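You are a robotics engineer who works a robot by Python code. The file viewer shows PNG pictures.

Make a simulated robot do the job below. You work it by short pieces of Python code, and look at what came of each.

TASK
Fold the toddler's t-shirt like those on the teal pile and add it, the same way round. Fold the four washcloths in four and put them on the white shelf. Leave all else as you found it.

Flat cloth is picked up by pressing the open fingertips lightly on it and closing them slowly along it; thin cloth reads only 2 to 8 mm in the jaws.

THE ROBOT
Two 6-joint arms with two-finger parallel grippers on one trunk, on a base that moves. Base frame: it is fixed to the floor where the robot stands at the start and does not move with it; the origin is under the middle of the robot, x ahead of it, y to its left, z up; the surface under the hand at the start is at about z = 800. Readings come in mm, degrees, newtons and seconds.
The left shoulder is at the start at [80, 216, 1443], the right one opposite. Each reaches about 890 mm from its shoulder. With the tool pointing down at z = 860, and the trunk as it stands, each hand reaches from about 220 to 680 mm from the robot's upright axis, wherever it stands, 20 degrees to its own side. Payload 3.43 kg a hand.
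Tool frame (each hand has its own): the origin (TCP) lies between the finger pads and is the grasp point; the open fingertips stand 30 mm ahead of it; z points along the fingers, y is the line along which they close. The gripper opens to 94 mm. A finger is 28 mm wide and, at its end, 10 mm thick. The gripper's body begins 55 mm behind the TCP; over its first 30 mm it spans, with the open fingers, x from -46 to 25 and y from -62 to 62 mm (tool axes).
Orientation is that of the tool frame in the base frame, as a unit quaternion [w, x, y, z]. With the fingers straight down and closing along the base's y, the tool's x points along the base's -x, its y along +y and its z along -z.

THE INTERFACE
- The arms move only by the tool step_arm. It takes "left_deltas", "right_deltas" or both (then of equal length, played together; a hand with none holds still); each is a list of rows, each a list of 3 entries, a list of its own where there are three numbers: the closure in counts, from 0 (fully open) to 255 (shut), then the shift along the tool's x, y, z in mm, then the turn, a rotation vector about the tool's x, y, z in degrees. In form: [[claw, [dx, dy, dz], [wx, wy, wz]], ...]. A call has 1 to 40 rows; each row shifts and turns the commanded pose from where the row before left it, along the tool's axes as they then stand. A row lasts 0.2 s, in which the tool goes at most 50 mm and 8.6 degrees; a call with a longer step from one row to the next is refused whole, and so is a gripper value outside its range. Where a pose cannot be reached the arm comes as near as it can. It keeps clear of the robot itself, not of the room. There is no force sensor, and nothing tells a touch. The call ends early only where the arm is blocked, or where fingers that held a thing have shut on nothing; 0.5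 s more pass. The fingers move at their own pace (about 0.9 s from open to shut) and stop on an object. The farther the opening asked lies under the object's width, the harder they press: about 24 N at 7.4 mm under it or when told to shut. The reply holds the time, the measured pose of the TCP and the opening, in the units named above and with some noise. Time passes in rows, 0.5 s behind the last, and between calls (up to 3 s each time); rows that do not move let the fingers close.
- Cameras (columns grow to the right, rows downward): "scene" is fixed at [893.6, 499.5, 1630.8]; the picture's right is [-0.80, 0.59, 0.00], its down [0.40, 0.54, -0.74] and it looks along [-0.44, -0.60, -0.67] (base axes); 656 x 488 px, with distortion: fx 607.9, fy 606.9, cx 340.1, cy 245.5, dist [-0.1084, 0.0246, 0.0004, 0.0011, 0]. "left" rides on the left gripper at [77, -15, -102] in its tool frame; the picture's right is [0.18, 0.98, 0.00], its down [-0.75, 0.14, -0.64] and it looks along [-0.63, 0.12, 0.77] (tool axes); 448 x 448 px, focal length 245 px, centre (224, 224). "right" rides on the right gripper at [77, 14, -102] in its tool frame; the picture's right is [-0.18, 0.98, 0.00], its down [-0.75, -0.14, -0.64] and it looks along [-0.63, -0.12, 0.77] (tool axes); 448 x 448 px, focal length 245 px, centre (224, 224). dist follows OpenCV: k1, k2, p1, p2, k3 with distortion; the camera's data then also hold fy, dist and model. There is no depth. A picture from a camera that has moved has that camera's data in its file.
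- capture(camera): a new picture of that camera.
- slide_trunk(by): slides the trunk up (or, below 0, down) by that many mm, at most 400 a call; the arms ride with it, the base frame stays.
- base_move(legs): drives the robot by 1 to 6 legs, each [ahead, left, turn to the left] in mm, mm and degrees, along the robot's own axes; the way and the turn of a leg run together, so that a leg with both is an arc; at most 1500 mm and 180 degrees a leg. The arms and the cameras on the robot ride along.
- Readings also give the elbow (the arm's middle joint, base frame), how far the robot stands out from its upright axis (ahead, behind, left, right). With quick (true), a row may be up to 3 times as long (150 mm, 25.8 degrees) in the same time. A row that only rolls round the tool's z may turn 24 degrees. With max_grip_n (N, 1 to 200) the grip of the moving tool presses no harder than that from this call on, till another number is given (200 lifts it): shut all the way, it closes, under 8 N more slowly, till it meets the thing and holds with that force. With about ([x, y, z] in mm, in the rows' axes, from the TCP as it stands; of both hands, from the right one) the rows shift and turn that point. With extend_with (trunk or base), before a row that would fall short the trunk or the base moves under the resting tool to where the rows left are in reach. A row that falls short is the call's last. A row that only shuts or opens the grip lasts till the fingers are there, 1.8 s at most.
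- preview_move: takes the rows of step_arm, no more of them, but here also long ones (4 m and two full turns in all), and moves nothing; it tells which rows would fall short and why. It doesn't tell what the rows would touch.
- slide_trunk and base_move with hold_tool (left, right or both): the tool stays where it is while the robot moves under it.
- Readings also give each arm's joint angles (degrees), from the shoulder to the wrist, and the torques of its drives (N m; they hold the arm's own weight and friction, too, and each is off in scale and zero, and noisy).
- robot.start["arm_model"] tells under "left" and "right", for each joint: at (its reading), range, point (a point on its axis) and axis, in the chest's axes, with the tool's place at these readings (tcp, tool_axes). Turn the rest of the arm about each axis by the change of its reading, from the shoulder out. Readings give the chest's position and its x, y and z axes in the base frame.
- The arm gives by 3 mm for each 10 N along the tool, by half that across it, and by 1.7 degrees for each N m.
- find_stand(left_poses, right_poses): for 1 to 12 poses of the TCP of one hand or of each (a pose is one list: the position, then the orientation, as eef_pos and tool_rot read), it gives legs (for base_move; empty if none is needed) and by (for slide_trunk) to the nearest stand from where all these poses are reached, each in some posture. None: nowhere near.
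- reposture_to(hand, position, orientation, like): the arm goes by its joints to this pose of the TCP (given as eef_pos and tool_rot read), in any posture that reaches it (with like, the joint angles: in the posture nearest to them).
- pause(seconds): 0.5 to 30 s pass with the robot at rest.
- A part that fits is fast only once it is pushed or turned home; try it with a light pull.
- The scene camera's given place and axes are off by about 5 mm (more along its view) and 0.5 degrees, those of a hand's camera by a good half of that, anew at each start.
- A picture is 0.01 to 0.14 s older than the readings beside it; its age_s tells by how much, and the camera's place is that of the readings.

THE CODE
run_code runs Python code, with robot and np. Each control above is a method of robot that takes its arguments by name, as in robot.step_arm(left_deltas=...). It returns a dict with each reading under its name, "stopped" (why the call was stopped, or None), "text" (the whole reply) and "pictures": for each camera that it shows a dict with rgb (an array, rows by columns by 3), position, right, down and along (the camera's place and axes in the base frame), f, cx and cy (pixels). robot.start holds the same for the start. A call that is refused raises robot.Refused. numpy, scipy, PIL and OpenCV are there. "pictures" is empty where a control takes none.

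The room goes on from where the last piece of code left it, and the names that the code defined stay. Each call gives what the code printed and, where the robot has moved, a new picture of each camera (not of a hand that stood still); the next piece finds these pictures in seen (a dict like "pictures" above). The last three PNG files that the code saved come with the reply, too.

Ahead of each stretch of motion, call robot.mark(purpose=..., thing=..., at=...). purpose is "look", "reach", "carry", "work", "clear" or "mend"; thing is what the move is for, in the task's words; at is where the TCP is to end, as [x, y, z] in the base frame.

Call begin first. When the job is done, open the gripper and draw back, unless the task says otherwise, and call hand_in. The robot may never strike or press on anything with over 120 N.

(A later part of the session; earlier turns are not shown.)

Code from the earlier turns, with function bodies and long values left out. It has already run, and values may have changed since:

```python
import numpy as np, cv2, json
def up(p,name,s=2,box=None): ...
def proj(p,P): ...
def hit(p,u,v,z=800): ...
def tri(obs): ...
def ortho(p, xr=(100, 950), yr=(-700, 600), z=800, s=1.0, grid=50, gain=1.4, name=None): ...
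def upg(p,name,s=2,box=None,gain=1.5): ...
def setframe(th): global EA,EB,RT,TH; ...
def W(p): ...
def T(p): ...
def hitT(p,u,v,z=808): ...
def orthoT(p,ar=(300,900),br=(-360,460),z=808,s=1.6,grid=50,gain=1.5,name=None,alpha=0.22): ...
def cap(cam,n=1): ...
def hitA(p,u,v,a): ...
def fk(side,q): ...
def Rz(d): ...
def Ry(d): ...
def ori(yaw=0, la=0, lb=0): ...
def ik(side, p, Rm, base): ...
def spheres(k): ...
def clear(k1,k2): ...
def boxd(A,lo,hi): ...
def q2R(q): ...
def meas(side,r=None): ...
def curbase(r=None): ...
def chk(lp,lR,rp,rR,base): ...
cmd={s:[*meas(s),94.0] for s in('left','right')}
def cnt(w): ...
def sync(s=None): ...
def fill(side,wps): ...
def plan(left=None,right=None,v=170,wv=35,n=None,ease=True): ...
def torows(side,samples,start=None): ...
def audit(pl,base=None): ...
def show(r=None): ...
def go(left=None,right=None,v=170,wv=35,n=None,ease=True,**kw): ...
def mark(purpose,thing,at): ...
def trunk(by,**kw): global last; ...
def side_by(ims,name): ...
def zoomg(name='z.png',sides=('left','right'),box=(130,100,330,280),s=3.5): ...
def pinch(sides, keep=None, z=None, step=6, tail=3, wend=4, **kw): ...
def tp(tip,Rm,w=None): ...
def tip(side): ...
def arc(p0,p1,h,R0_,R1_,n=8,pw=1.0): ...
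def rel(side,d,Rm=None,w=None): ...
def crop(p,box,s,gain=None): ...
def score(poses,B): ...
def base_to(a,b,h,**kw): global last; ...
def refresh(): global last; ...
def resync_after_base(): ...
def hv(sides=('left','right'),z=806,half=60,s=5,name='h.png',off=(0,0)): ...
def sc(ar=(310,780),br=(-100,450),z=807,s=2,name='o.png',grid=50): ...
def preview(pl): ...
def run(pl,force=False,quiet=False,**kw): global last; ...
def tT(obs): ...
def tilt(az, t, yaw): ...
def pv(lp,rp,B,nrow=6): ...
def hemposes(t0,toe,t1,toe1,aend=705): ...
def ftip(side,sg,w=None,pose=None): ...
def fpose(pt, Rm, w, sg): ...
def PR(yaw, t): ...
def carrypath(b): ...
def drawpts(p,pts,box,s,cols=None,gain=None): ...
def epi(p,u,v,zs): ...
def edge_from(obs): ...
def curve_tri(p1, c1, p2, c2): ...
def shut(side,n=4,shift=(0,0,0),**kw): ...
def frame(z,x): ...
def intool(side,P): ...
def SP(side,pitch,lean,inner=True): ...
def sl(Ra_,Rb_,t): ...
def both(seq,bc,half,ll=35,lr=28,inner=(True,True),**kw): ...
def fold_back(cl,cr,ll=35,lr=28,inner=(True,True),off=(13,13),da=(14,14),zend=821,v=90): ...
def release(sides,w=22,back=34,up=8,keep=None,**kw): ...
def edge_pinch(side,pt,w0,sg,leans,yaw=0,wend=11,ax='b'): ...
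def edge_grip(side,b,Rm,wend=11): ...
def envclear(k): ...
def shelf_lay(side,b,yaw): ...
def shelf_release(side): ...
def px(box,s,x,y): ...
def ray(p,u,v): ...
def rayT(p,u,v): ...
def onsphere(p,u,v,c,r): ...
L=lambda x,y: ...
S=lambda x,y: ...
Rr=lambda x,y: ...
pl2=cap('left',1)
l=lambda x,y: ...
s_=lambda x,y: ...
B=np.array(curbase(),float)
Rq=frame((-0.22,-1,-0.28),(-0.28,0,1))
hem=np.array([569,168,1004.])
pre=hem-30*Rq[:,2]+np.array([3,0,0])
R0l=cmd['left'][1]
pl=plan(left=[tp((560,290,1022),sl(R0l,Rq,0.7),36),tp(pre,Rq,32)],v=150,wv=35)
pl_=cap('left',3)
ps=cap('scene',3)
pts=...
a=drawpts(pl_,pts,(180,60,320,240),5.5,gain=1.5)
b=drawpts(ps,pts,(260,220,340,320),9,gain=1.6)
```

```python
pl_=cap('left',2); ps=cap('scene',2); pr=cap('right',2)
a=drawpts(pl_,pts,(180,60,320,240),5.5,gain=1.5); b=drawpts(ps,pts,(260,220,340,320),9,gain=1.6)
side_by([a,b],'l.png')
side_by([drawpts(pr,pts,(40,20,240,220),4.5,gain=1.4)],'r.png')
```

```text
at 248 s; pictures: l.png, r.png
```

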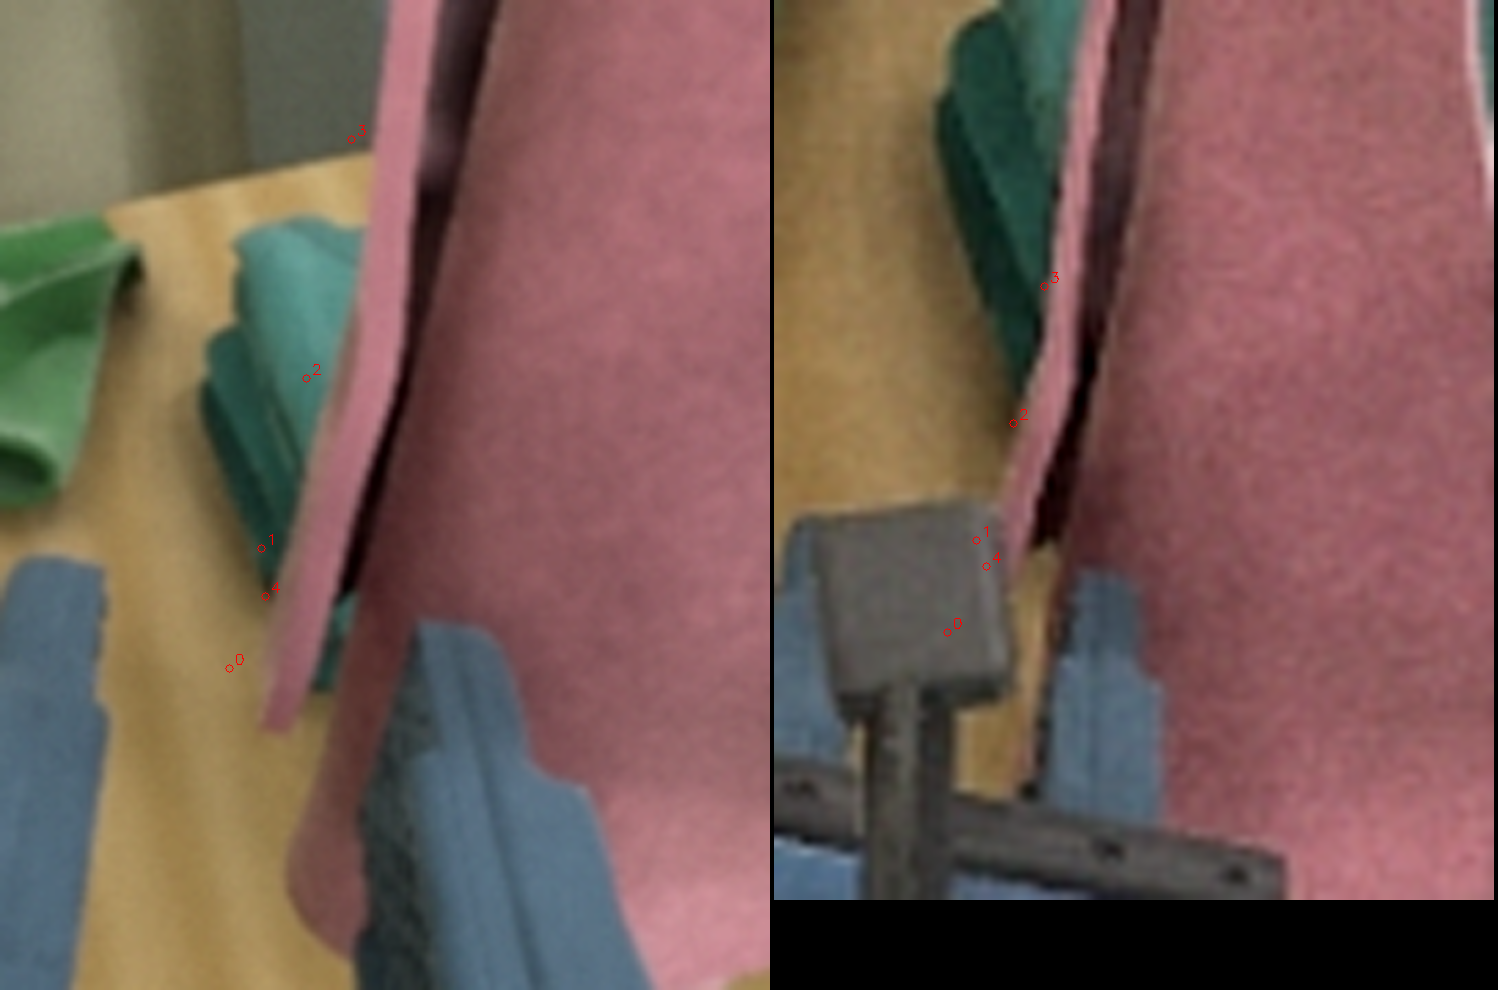

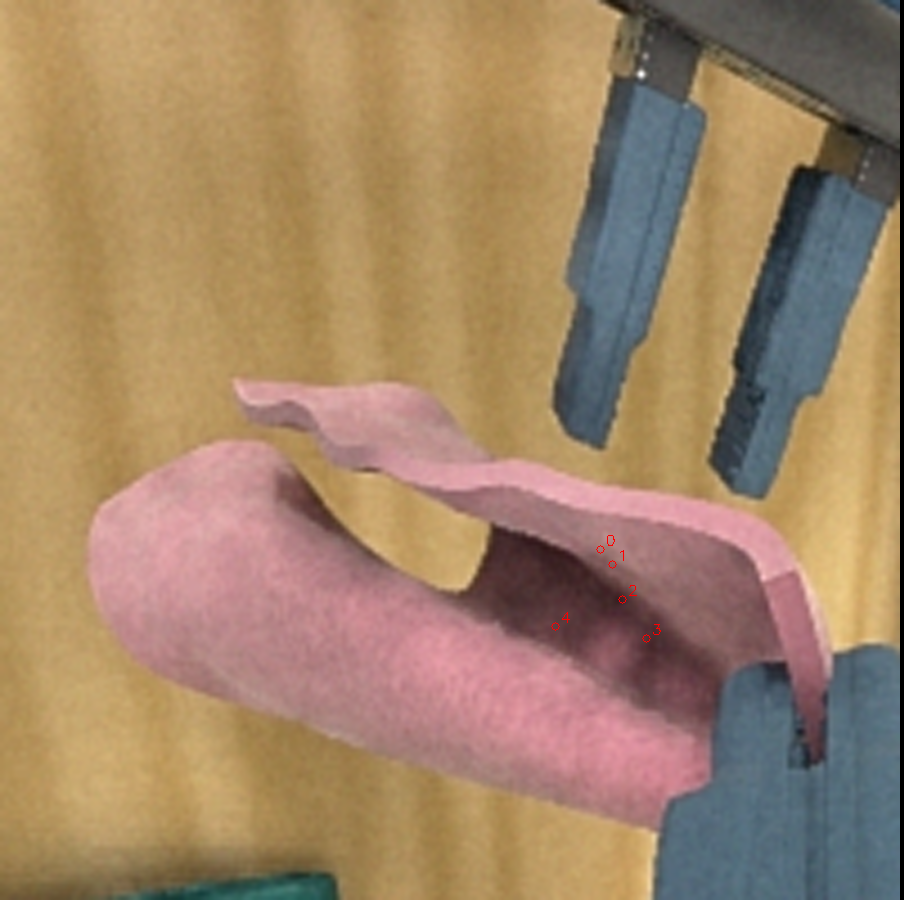

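```python
l2=lambda x,y:(180+x/5.5,60+y/5.5); s2=lambda x,y:(260+(x-774)/9,220+y/9)
P,e=tT([(pl2,170+128/4.7,432/4.7),(pl_,*l2(278,728))]); print(P,e,intool('left',P))
for P,e in curve_tri(pl_,[l2(282,720),l2(315,600),l2(350,480),l2(385,340),l2(395,200),l2(410,10)],pl2,[l(120,440),l(165,355),l(215,270),l(270,150),l(335,5)]): print(np.round(P,1),round(e,1),np.round(intool('left',P),1))
for P,e in curve_tri(ps,[s2(1005,550),s2(1040,430),s2(1062,330),s2(1072,200)],pl_,[l2(278,735),l2(315,600),l2(350,480),l2(385,340),l2(395,200),l2(410,10)]): print(np.round(P,1),round(e,1),np.round(intool('left',P),1))
# body silhouette direction in tool frame at several depths
for xy in [(410,380),(380,500),(352,620),(335,720)]:
    o,d=rayT(pl_,*l2(*xy)); o_=intool('left',o); d_=intool('left',o+d)-o_
    print(xy,[np.round(o_+d_*(z-o_[2])/d_[2],1) for z in (20,35,50)])
```

```text
[571.  183.4 990.4] [[-1.1, 0.6], [1.0, -1.7]] [-15.3   8.7  19.3]
[571.2 183.3 990. ] 0.1 [-15.7   8.6  19.4]
[ 565.1  180.2 1006.5] 0.0 [ 2.2  9.1 19.3]
[ 559.5  176.9 1020.4] 0.1 [17.5  9.8 19.9]
[ 554.3  173.5 1034.9] 0.2 [33.3  9.9 20.3]
[ 551.5  168.1 1047.2] 0.1 [46.6  7.8 22.8]
[ 548.1  161.8 1061.9] 0.2 [62.6  5.4 25.5]
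[ 594.3  336.  1166.7] nan [ 112.1  -16.4 -175.8]
[ 611.8  454.3 1300.5] nan [ 208.4  -34.6 -326.2]
[ 622.9  525.3 1379.6] nan [ 264.8  -45.8 -416.2]
[ 632.4  583.1 1443.9] nan [ 310.5  -55.3 -489.6]
(410, 380) [array([26.5,  2.3, 20. ]), array([21.5,  4. , 35. ]), array([16.5,  5.7, 50. ])]
(380, 500) [array([ 9.7,  2.3, 20. ]), array([ 3.,  4., 35.]), array([-3.6,  5.7, 50. ])]
(352, 620) [array([ 1.3,  4.4, 20. ]), array([-6.2,  6.3, 35. ]), array([-13.7,   8.2,  50. ])]
(335, 720) [array([-17.6,   4.4,  20. ]), array([-27. ,   6.3,  35. ]), array([-36.4,   8.2,  50. ])]
at 248 s; pictures: none, as the robot has not moved
```

```python
t0=tip('left'); X,Y,Z=Rq.T
pl=plan(left=[tp(t0+12*Z-1.5*Y+2*X,Rq,32),tp(t0+26*Z-1*Y+2*X,Rq,32),tp(t0+40*Z+4*Y+2*X,Rq,32)],v=45,wv=35)
run(pl)
plA=pl_
pl_=cap('left',2); pr=cap('right',2)
side_by([crop(pl_,(160,80,320,260),5.5,1.5)],'l.png')
side_by([crop(pr,(40,20,240,220),4.5,1.4)],'r.png')
```

```text
audit (array([ 10.,   8.,  97.,  49., 153.]), array([3, 0, 5, 0, 0]), 6)
left [ 571.3  187.5 1010. ] err [-0.5 -0.1 -0.1] ang 0.2 w 33.0 tq [-0.03, 21.53, -0.04, 6.28, 1.79, -0.26, 0.04]
right [ 492.1  168.4 1194.4] err [-0.   0.1  0.3] ang 0.4 w 2.7 tq [0.24, 6.03, -0.19, 6.54, 0.02, 1.11, 0.08]
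base [  24.9  233.7    0.2 1478.7] stopped None t 249.2
at 250 s; pictures: scene, left, l.png, r.png
```

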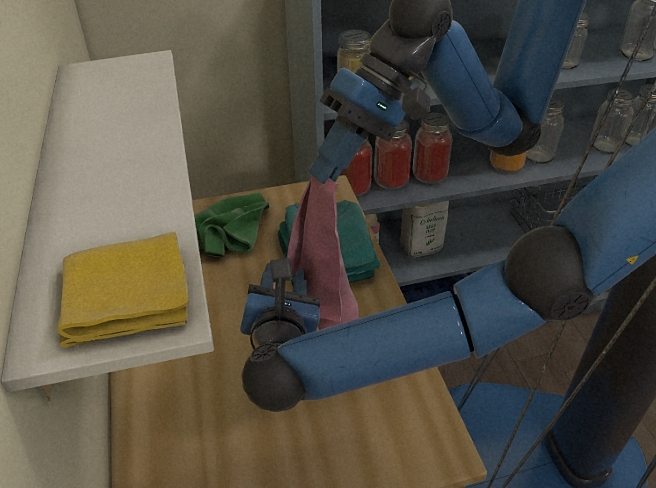

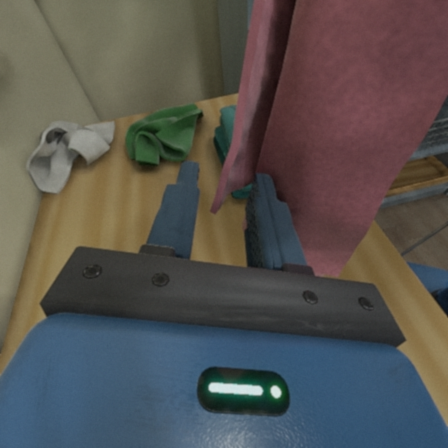

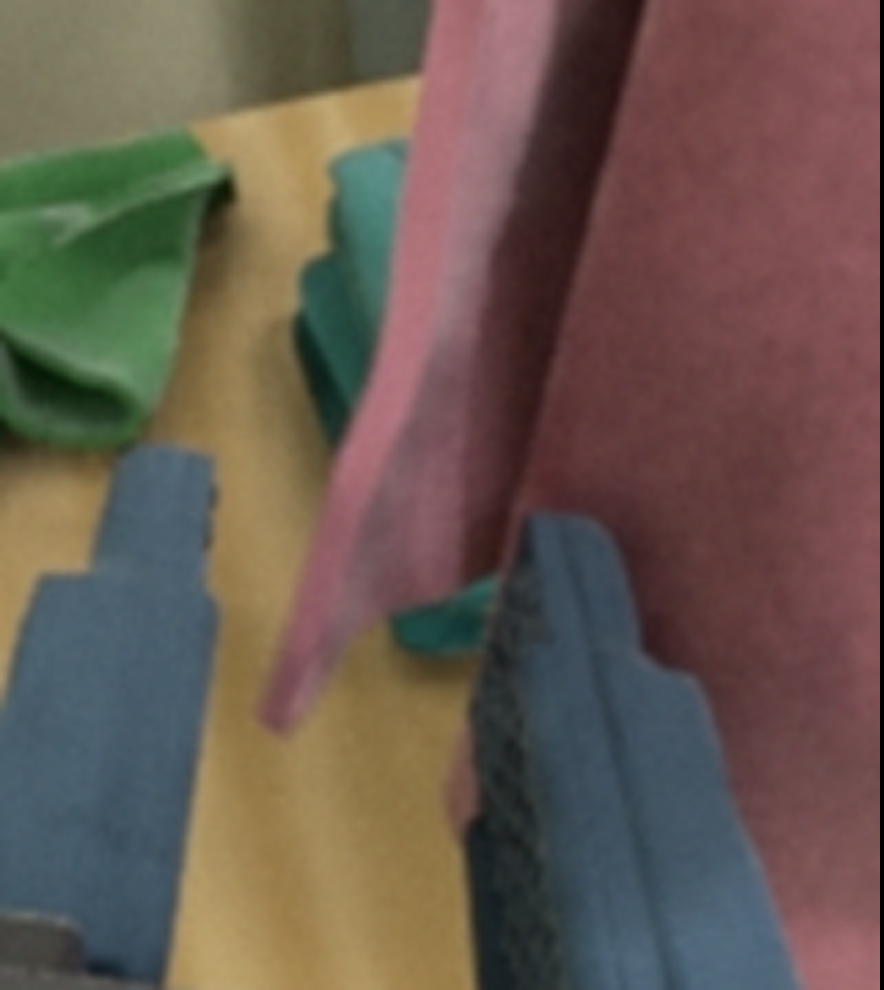

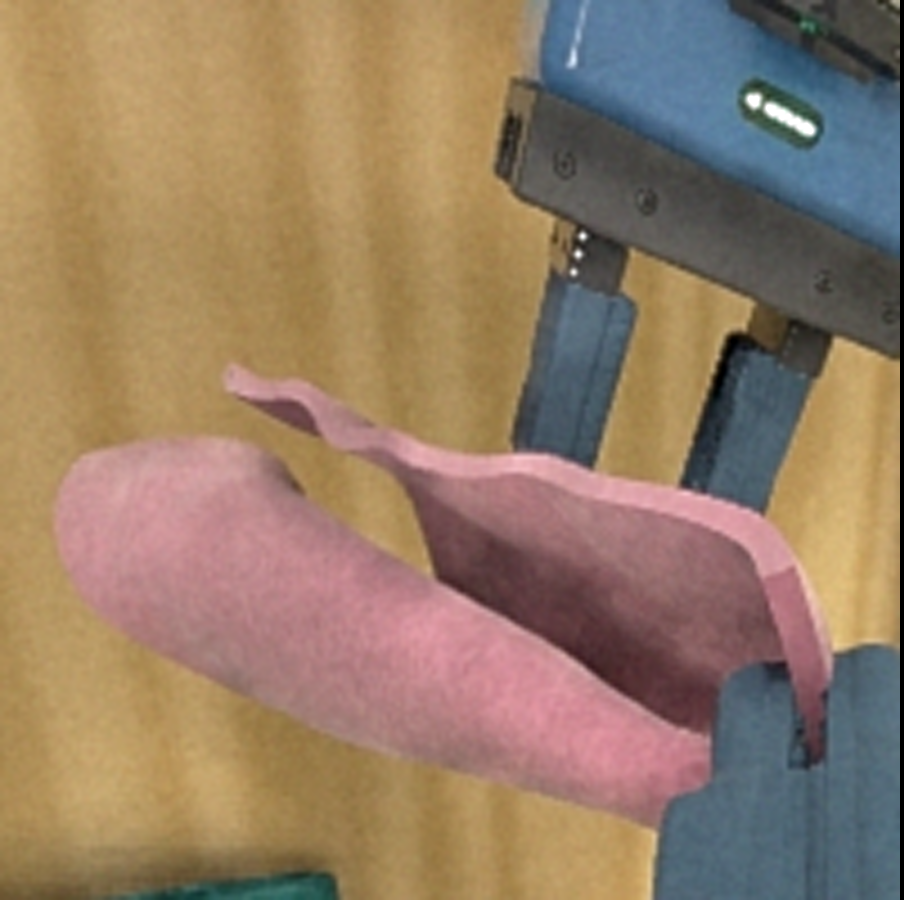

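```python
pl_=cap('left',3); ps=cap('scene',3)
side_by([crop(pl_,(160,80,320,260),4.5,1.5),crop(ps,(260,200,340,310),7.5,1.7)],'l.png')
tr=tip('right'); r0=np.linalg.norm(np.array([571,183.4,990.4])-tr); print(r0)
o,d=rayT(pl_,210.4,212.4)
for dist in (140,150,160,170,180,190):
    P=o+d*dist; print(dist,np.round(P,1),intool('left',P),round(np.linalg.norm(P-tr),1),np.round(proj(ps,W(P)),1))
```

```text
190.80859519424175
140 [ 578.   178.2 1002. ] [ -7.7  -6.2 -20.4] 182.2 [277.8 287.9]
150 [577.7 172.1 994.2] [-13.7  -5.6 -12.4] 189.4 [277.6 288.7]
160 [577.4 165.9 986.3] [-19.8  -5.   -4.5] 196.8 [277.3 289.5]
170 [577.2 159.7 978.5] [-25.8  -4.4   3.5] 204.5 [277.1 290.2]
180 [576.9 153.6 970.6] [-31.8  -3.8  11.4] 212.4 [276.9 290.9]
190 [576.6 147.4 962.7] [-37.9  -3.2  19.4] 220.4 [276.7 291.7]
at 253 s; pictures: l.png
```

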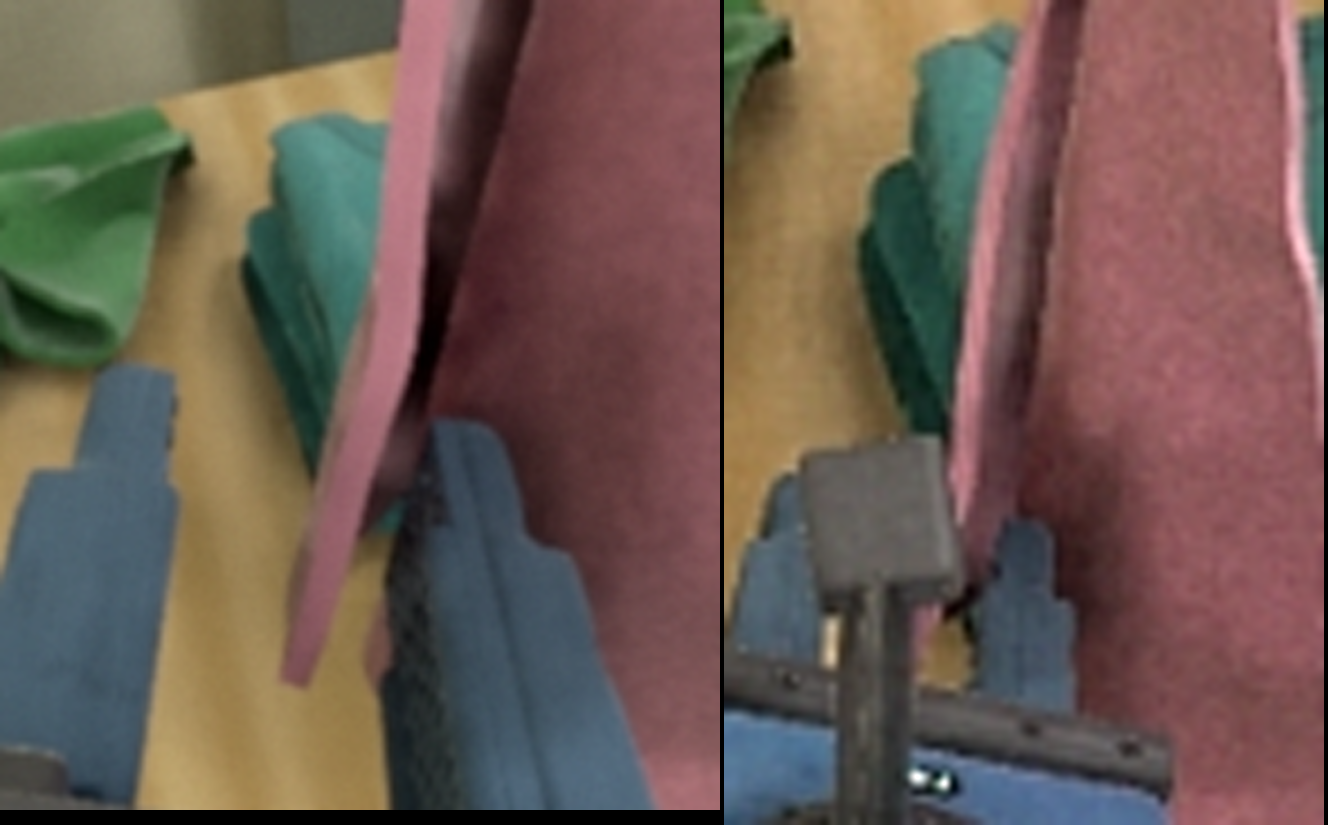

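```python
P=onsphere(pl_,225.6,232,tr,190.8); print(P,intool('left',P))
shut('left',shift=3*Rq[:,1])
pl_=cap('left',2)
side_by([crop(pl_,(160,80,320,260),4.5,1.5)],'l.png')
```

```text
[572.00958223 186.47480856 990.92284853] [-17.7   4.5 -24. ]
audit (array([ 11.,   8.,  97.,  66., 153.]), array([0, 0, 3, 0, 0]), 5)
left [ 569.4  188.7 1009.3] err [ 0.4  0.3 -0. ] ang 0.3 w 2.9 tq [-0.24, 20.61, -0.36, 7.36, 1.66, -0.34, -0.02]
right [ 492.3  168.4 1194.4] err [0.2 0.2 0.3] ang 0.4 w 2.7 tq [0.34, 6.1, -0.09, 6.51, 0.01, 1.1, 0.04]
base [  25.1  233.9    0.2 1478.7] stopped None t 254.1
at 254 s; pictures: scene, left, l.png
```

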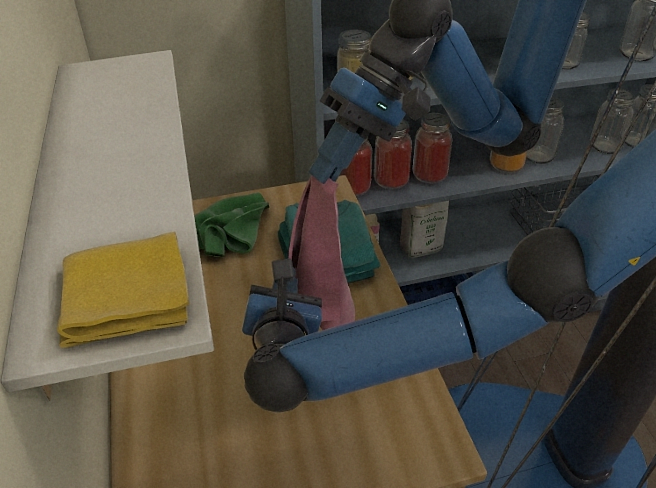

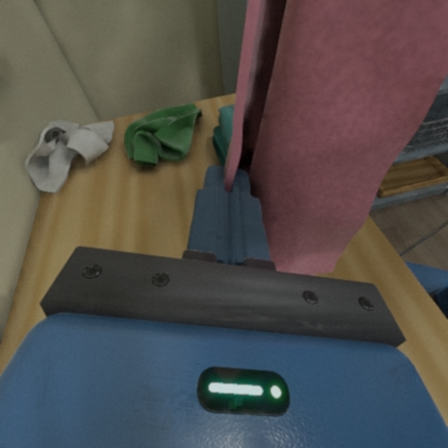

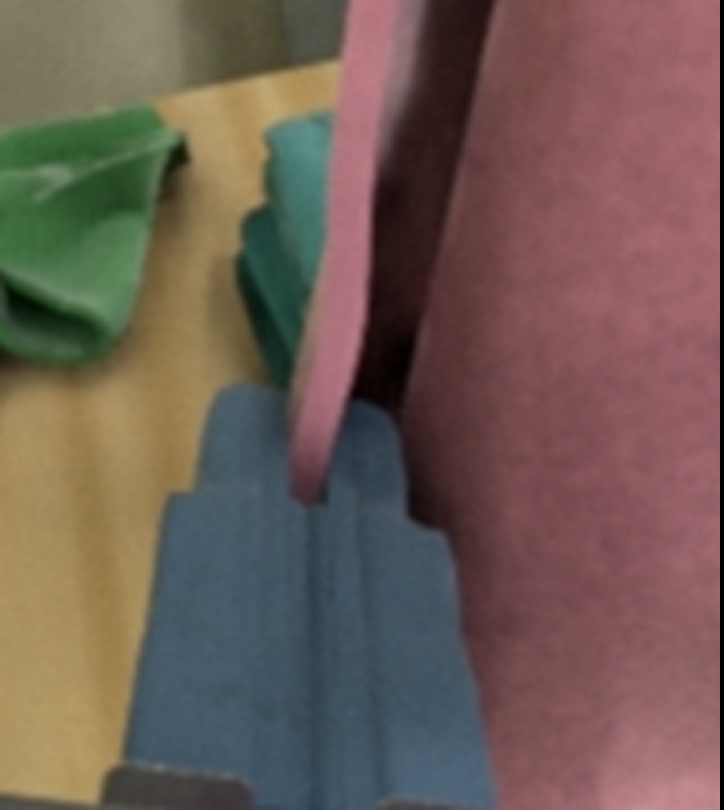

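```python
B=np.array(curbase(),float); B2=B.copy(); B2[0]=-55
d=np.array([B2[0]-B[0],0,0])
save={s:[np.array(cmd[s][0]),cmd[s][1].copy(),cmd[s][2]] for s in cmd}
for s in cmd: cmd[s][0]=cmd[s][0]+d
RLs=SP('left',-30,14,True); RRs=SP('right',-30,8,False)
Rl0=cmd['left'][1]; Rr0=cmd['right'][1]
def spreadplan():
    lw=[tp((470,225,1035),sl(Rl0,RLs,0.25),0),tp((425,290,1068),sl(Rl0,RLs,0.62),0),tp((350,334,1080),RLs,0)]
    rw=[tp((418,158,1158),ori(-18,-36,-13),0),tp((395,145,1125),ori(38,-33,-11),0),tp((350,140,1080),RRs,0)]
    return plan(left=lw,right=rw,v=130,wv=40)
pl=spreadplan()
print(len(pl['left']),audit(pl,B2))
tips=lambda row:row[0]+30*row[1][:,2]
print([round(float(np.linalg.norm(tips(a)-tips(b)))) for a,b in zip(pl['left'],pl['right'])])
# later lay poses
for a,z,pt in [(350,1080,-30),(345,984,-25),(440,900,-15),(560,880,0),(560,880,10),(520,893,-12),(470,895,-22),(425,876,-35),(392,843,-45),(376,821,-50)]:
    Rl=SP('left',pt,14,True); Rr_=SP('right',pt,8,False)
    print(a,z,pt,chk(tp((a,338,z),Rl)[0],Rl,tp((a,136,z),Rr_)[0],Rr_,B2))
for s in cmd: cmd[s]=save[s]
```

```text
Traceback (most recent call last):
  File "code120", line 12, in <module>
    print(len(pl['left']),audit(pl,B2))
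                          ~~~~~^^^^^^^
  File "code8", line 45, in audit
    base=base or curbase(); N=len(next(iter(pl.values()))); res=[]
         ^^^^^^^^^^^^^^^^^
ValueError: The truth value of an array with more than one element is ambiguous. Use a.any() or a.all()
at 254 s; pictures: none, as the robot has not moved
```

```python
B2=tuple(B2)
try:
    print(len(pl['left']),audit(pl,B2))
    tips=lambda row:row[0]+30*row[1][:,2]
    print([round(float(np.linalg.norm(tips(a)-tips(b)))) for a,b in zip(pl['left'],pl['right'])])
    for a,z,pt in [(350,1080,-30),(345,984,-25),(440,900,-15),(560,880,0),(560,880,10),(520,893,-12),(470,895,-22),(425,876,-35),(392,843,-45),(376,821,-50)]:
        Rl=SP('left',pt,14,True); Rr_=SP('right',pt,8,False)
        print(a,z,pt,chk(tp((a,338,z),Rl)[0],Rl,tp((a,136,z),Rr_)[0],Rr_,B2))
finally:
    for s in cmd: cmd[s]=save[s]
show()
```

```text
22 (array([  6.,   6.,  97., 126., 234.]), array([21, 21,  0,  1,  0]), 22)
[176, 172, 166, 161, 157, 153, 150, 149, 148, 147, 148, 150, 153, 157, 161, 166, 171, 177, 183, 188, 192, 194]
350 1080 -30 (array([  6.,   6., 111., 216., 244.]), array([-15., -15.,   0., 141.,   6., -94., 103.]), array([-22., -14.,   0., 141.,  -3., -97., -71.]))
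345 984 -25 (array([ 19.,  20., 111., 167., 165.]), array([-14., -19.,   0., 128.,   8., -81., 101.]), array([-21., -18.,   0., 127.,  -1., -84., -71.]))
440 900 -15 (array([ 34.,  33., 111., 107., 114.]), array([ -9.,   1.,   0.,  97.,  12., -81.,  97.]), array([-13.,   1.,   0.,  97.,   4., -82., -78.]))
560 880 0 (array([ 15.,  15., 111.,  82.,  80.]), array([ -6.,  34.,   0.,  47.,  14., -79.,  93.]), array([ -9.,  34.,   0.,  47.,   8., -80., -82.]))
560 880 10 (array([ -3.,  -3., 111.,  47.,  44.]), array([ -6.,  51.,   0.,  13.,  16., -73.,  91.]), array([ -8.,  52.,   0.,  13.,  10., -73., -84.]))
520 893 -12 (array([ 36.,  35., 111., 101., 111.]), array([ -7.,  16.,   0.,  77.,  13., -79.,  95.]), array([-11.,  16.,   0.,  77.,   6., -80., -80.]))
470 895 -22 (array([ 44.,  43., 111.,  99., 111.]), array([ -9.,   1.,   0.,  93.,  11., -71.,  95.]), array([-13.,   2.,   0.,  94.,   3., -72., -79.]))
425 876 -35 (array([ 48.,  48., 111., 101.,  95.]), array([-12., -12.,   0.,  99.,   9., -51.,  93.]), array([-18., -12.,   0.,  99.,  -3., -52., -74.]))
392 843 -45 (array([ 47.,  48., 111.,  60.,  65.]), array([-15., -19.,   0.,  94.,   7., -28.,  94.]), array([-23., -18.,   0.,  94., -16., -32., -60.]))
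376 821 -50 (array([ 46.,  46., 111.,  46.,  51.]), array([-17., -20.,   0.,  87.,   2., -16.,  99.]), array([-26., -20.,   0.,  88., -34., -22., -41.]))
left [ 569.4  188.7 1009.3] err [ 0.4  0.3 -0. ] ang 0.3 w 2.9 tq [-0.24, 20.61, -0.36, 7.36, 1.66, -0.34, -0.02]
right [ 492.3  168.4 1194.4] err [0.2 0.2 0.3] ang 0.4 w 2.7 tq [0.34, 6.1, -0.09, 6.51, 0.01, 1.1, 0.04]
base [  25.1  233.9    0.2 1478.7] stopped None t 254.1
at 254 s; pictures: none, as the robot has not moved
```

```python
mark('work','pink washcloth',tp((355,334,1072),RLs)[0])
base_to(-55,234,0); resync_after_base()
print(tip('left'),tip('right'))
Rl0=cmd['left'][1]; Rr0=cmd['right'][1]
lw=[tp((470,228,1035),sl(Rl0,RLs,0.25),0),tp((425,292,1064),sl(Rl0,RLs,0.62),0),tp((355,335,1072),RLs,0)]
rw=[tp((418,158,1158),ori(-18,-36,-13),0),tp((395,145,1122),ori(38,-33,-11),0),tp((355,139,1072),RRs,0)]
run(plan(left=lw,right=rw,v=130,wv=40))
```

```text
left [ 482.5  187.9 1011.5] err [ 2.2 -0.1  2.1] ang 0.3 w 2.9 tq [-0.41, 20.69, -0.42, 6.95, 1.66, -0.2, -0.02]
right [ 405.1  167.7 1196.7] err [ 1.6 -0.3  2.5] ang 0.3 w 2.7 tq [0.06, 6.17, -0.23, 6.47, -0.06, 1.27, 0.07]
base [ -63.6  233.6    0.1 1478.8] stopped None t 256.2
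[ 480.55281935  159.67854666 1001.01154904] [ 428.10177912  174.31220364 1171.39430862]
audit (array([  8.,   8.,  97., 128., 235.]), array([21,  8,  0,  1,  0]), 22)
left [ 340.9  342.1 1097.1] err [ 0.4 -0.2 -0.1] ang 0.5 w 2.9 tq [0.86, 5.8, 0.08, 7.65, 0.08, 0.4, -0.05]
right [ 340.7  135.3 1098. ] err [0.6 0.5 0.3] ang 0.2 w 2.7 tq [0.67, 2.96, -0.31, 7.9, -0.08, 0.71, -0.01]
base [ -56.9  233.5    0.1 1478.7] stopped None t 261.3
at 261 s; pictures: scene, right, left
```

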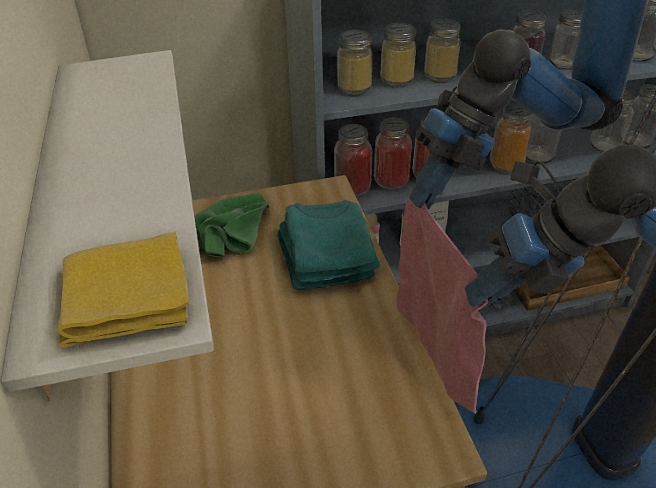

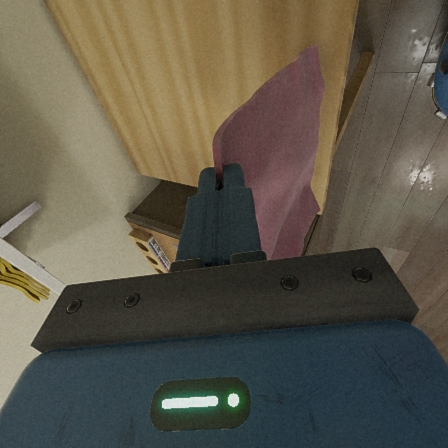

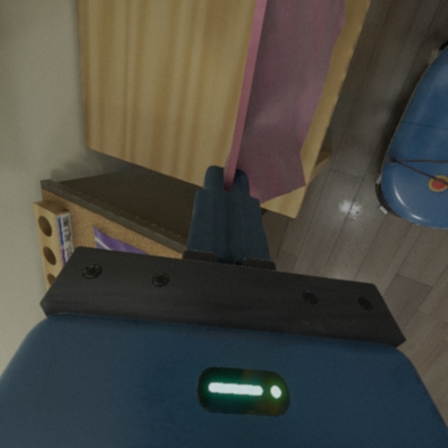

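```python
pl_=cap('left',2); ps=cap('scene',3); pr=cap('right',2)
side_by([crop(ps,(380,170,540,430),4,1.7)],'s.png')
side_by([crop(pl_,(190,0,400,230),3,1.7),crop(pr,(180,20,360,270),2.8,1.7)],'l.png')
```

```text
at 264 s; pictures: s.png, l.png
```

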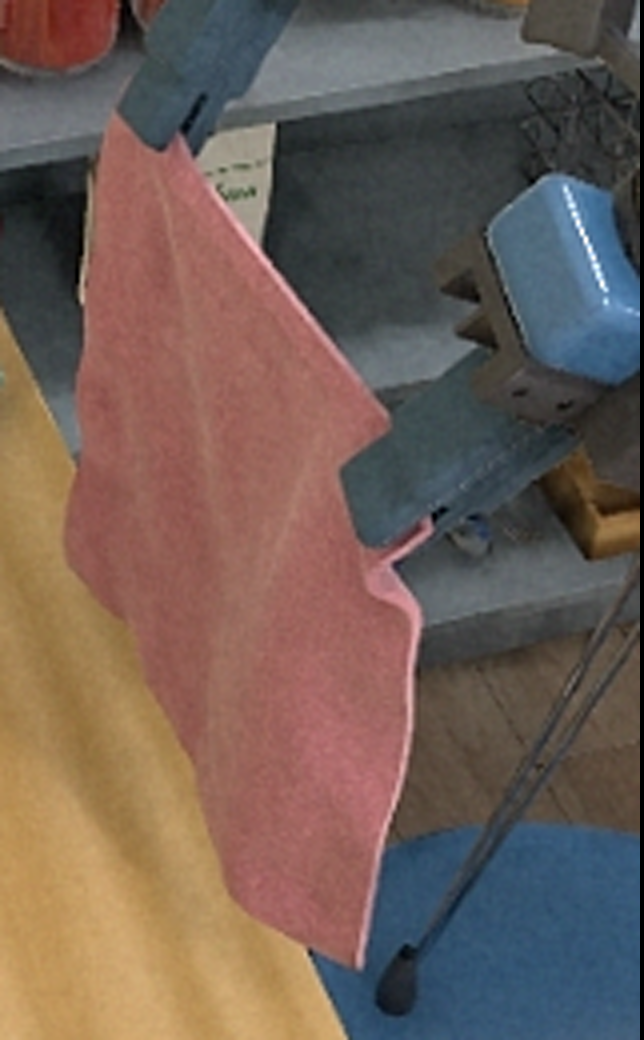

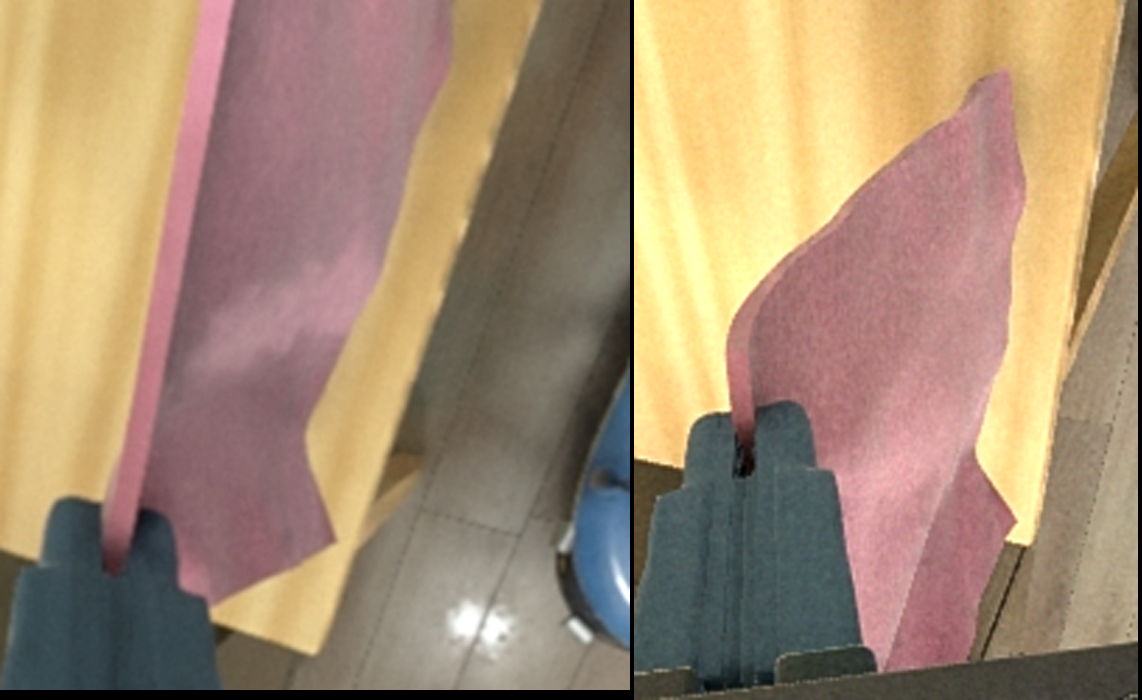

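```python
print('BL',tT([(ps,380+360/4,170+966/4),(pl_,190+335/3,542/3),(pr,180+(1017-634)/2.8,20+522/2.8)]))
print('BR',tT([(ps,380+70/4,170+560/4),(pr,180+(1007-634)/2.8,20+70/2.8)]))
print('TR',tT([(ps,380+117/4,170+112/4),(pr,180+(737-634)/2.8,20+350/2.8)]))
# top-left corner lies in the left jaw plane
o,d=rayT(ps,380+430/4,170+522/4); Rl=cmd['left'][1]; t=(tip('left')-o)@Rl[:,1]/(d@Rl[:,1]); P=o+t*d; print('TL',P,intool('left',P))
o,d=rayT(ps,380+387/4,170+418/4); t=(tip('left')-o)@Rl[:,1]/(d@Rl[:,1]); P=o+t*d; print('hemL',P,intool('left',P))
print(tip('left'),tip('right'))
```

```text
BL (array([337. , 361.9, 855.9]), [[-0.7, 0.9], [1.1, -1.3], [-0.0, 1.1]])
BR (array([366.9, 129.8, 841.5]), [[0.9, 0.2], [-1.3, -0.7]])
TR (array([ 357. ,  111.5, 1071. ]), [[1.0, 0.4], [-2.9, -1.4]])
TL [ 345.18726846  350.80514261 1088.99614959] [-10.6  -0.  -22.9]
hemL [ 342.06605392  310.41956461 1094.40225176] [ 30.1   0.  -19.2]
[ 355.  335. 1072.] [ 355.  139. 1072.]
at 264 s; pictures: none, as the robot has not moved
```

```python
seq=[(338,1050,-30),(362,1033,-28),(405,1000,-25),(465,945,-20),(525,901,-15),(586,882,-10)]
def both2(seq,bl,br,ll,lr,inner,dr=0,**kw):
    Lw=[tp((a,bl,z),SP('left',pt,ll,inner[0]),0) for a,z,pt in seq]
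    Rw=[tp((a+dr,br,z),SP('right',pt,lr,inner[1]),0) for a,z,pt in seq]
    return plan(left=Lw,right=Rw,**kw)
def both3(seq,bl,br,ll,lr,inner,**kw):
    # lean and offset may change along the way
    n=len(seq); f=lambda v,i: v[i] if hasattr(v,'__len__') else v
    Lw=[tp((q[0],f(bl,i),q[1]),SP('left',q[2],f(ll,i),inner[0]),0) for i,q in enumerate(seq)]
    Rw=[tp((q[0]+(q[3] if len(q)>3 else 0),f(br,i),q[1]),SP('right',q[2],f(lr,i),inner[1]),0) for i,q in enumerate(seq)]
    return plan(left=Lw,right=Rw,**kw)
pl=both3(seq,335,139,[13,12,11,10,10,10],[7,5,3,1,0,0],(True,False),v=130)
mark('work','pink washcloth',tp((586,335,882),SP('left',-10,10))[0])
run(pl)
```

```text
audit (array([ 7.,  8., 76., 94., 94.]), array([ 0,  0, 11, 13, 13]), 14)
left [580.9 339.9 910.9] err [ 0.1 -0.3 -0.2] ang 0.3 w 2.9 tq [0.13, 20.58, -0.42, 8.5, 0.23, 0.05, 0.07]
right [581.8 139.3 911.8] err [1.  0.3 0.3] ang 0.3 w 2.7 tq [-0.19, 12.08, -0.15, 7.99, -0.14, 0.14, 0.05]
base [ -56.8  233.6    0.1 1478.7] stopped None t 266.9
at 267 s; pictures: scene, right, left
```

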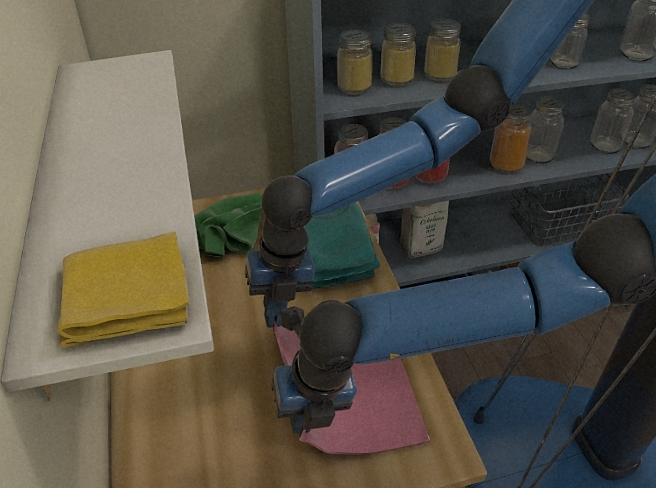

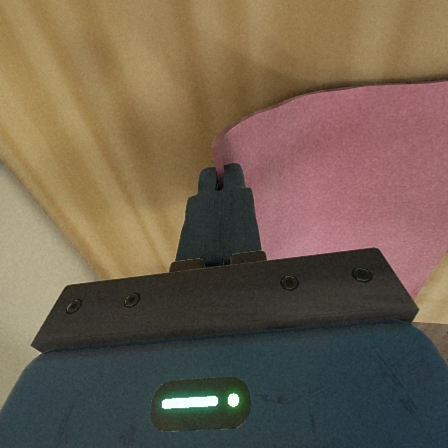

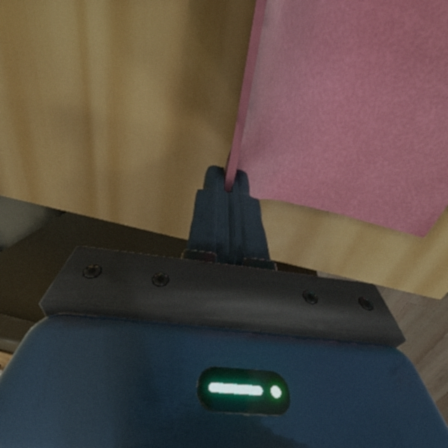

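```python
pl_=cap('left',2); ps=cap('scene',3); pr=cap('right',2)
side_by([crop(pl_,(330,130,448,260),5,1.5),crop(ps,(340,340,450,470),5,1.5)],'l.png')
for u,v in [(330,90),(380,85),(440,80),(447,245),(425,283)]: print((u,v),np.round(hitT(pr,u,v,803.5)))
side_by([crop(pr,(300,40,448,340),3.2,1.5)],'r.png')
```

```text
(330, 90) [518. 115. 804.]
(380, 85) [486. 117. 804.]
(440, 80) [450. 119. 804.]
(447, 245) [394. 276. 804.]
(425, 283) [394. 340. 804.]
at 267 s; pictures: l.png, r.png
```

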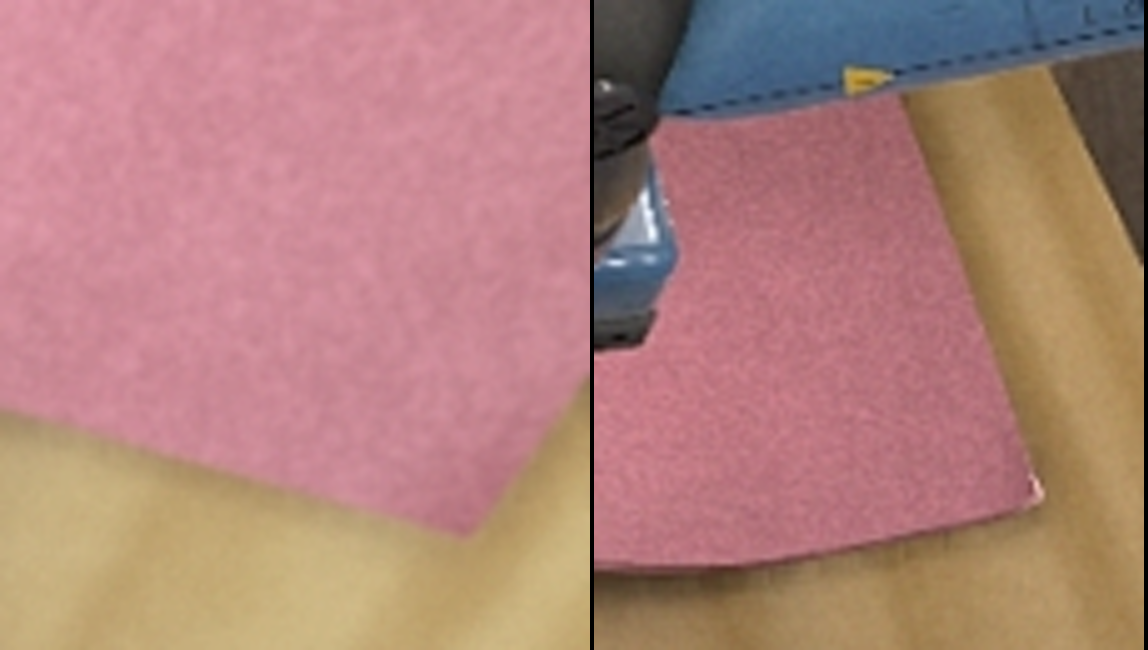

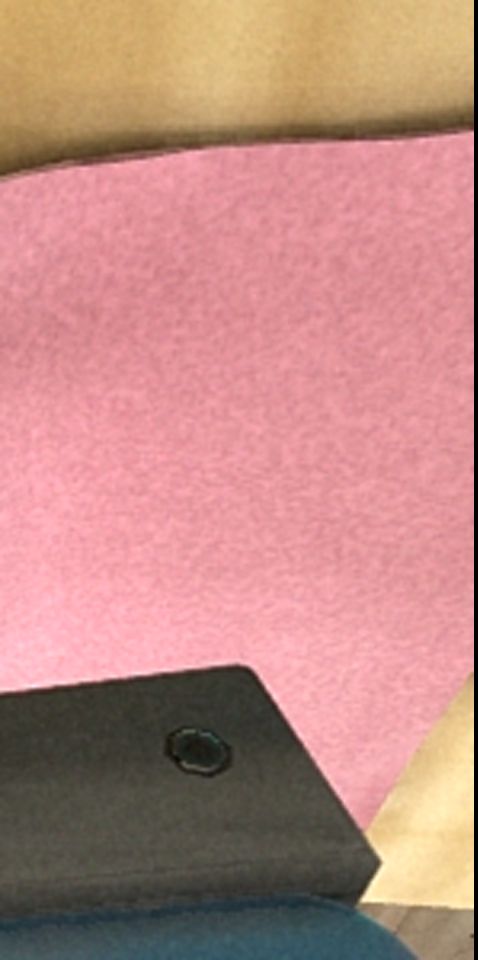

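```python
print('BL',tT([(pl_,330+470/5,130+538/5),(ps,340+(1040-594)/5,340+498/5)]), hitT(pl_,330+470/5,130+538/5,805))
print(hitT(pl_,330,130+410/5,804),hitT(pl_,447.6,130+380/5,804))
print(hitT(ps,340+(902-594)/5,340+98/5,804),hitT(ps,340+(980-594)/5,340+330/5,804),hitT(ps,340+(750-594)/5,340+565/5,804))
print(hitT(pr,447.8,40+675/3.2,804),hitT(pr,300+368/3.2,40+830/3.2,804),hitT(pr,447.8,40+132/3.2,804))
```

```text
BL (array([400.1, 367.4, 811.1]), [[5.3, 0.3], [-1.6, 2.0]]) [399.54748562 370.73076369 805.        ]
[489.18466494 366.69058092 804.        ] [397.4205124 337.6597305 804.       ]
[384.93742963 206.25024239 804.        ] [391.34611632 299.91414668 804.        ] [485.9272973  359.38505051 804.        ]
[390.84344017 284.21197216 804.        ] [395.65942766 374.35664161 804.        ] [445.30837571 120.16972737 804.        ]
at 267 s; pictures: none, as the robot has not moved
```

```python
seq=[(553,894,-13,-3),(503,896,-22,-8),(458,877,-35,-13),(425,844,-45,-17),(409,821,-50,-18)]
pl=both3(seq,[338,342,346,348,349],[142,146,150,152,153],10,0,(True,False),v=110)
mark('work','pink washcloth',tp((409,349,821),SP('left',-50,10))[0])
run(pl)
pl_=cap('left',2); ps=cap('scene',3); pr=cap('right',2)
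side_by([crop(pl_,(100,0,350,250),3,1.5),crop(pr,(100,0,350,250),3,1.5)],'l.png')
side_by([crop(ps,(290,280,470,470),5,1.5)],'s.png')
```

```text
audit (array([23., 22., 73., 29., 41.]), array([ 0,  0, 10, 12, 12]), 13)
left [386.  353.9 839.9] err [-0.4 -0.3 -0.1] ang 0.3 w 2.9 tq [-0.28, 4.37, -0.84, 7.6, 0.05, 0.63, 0.0]
right [368.3 153.8 840.3] err [0.3 0.8 0. ] ang 0.2 w 2.7 tq [0.31, 2.5, -0.17, 7.72, -0.34, 0.31, -0.05]
base [ -57.   233.6    0.1 1478.8] stopped None t 269.9
at 270 s; pictures: scene, right, left, l.png, s.png
```

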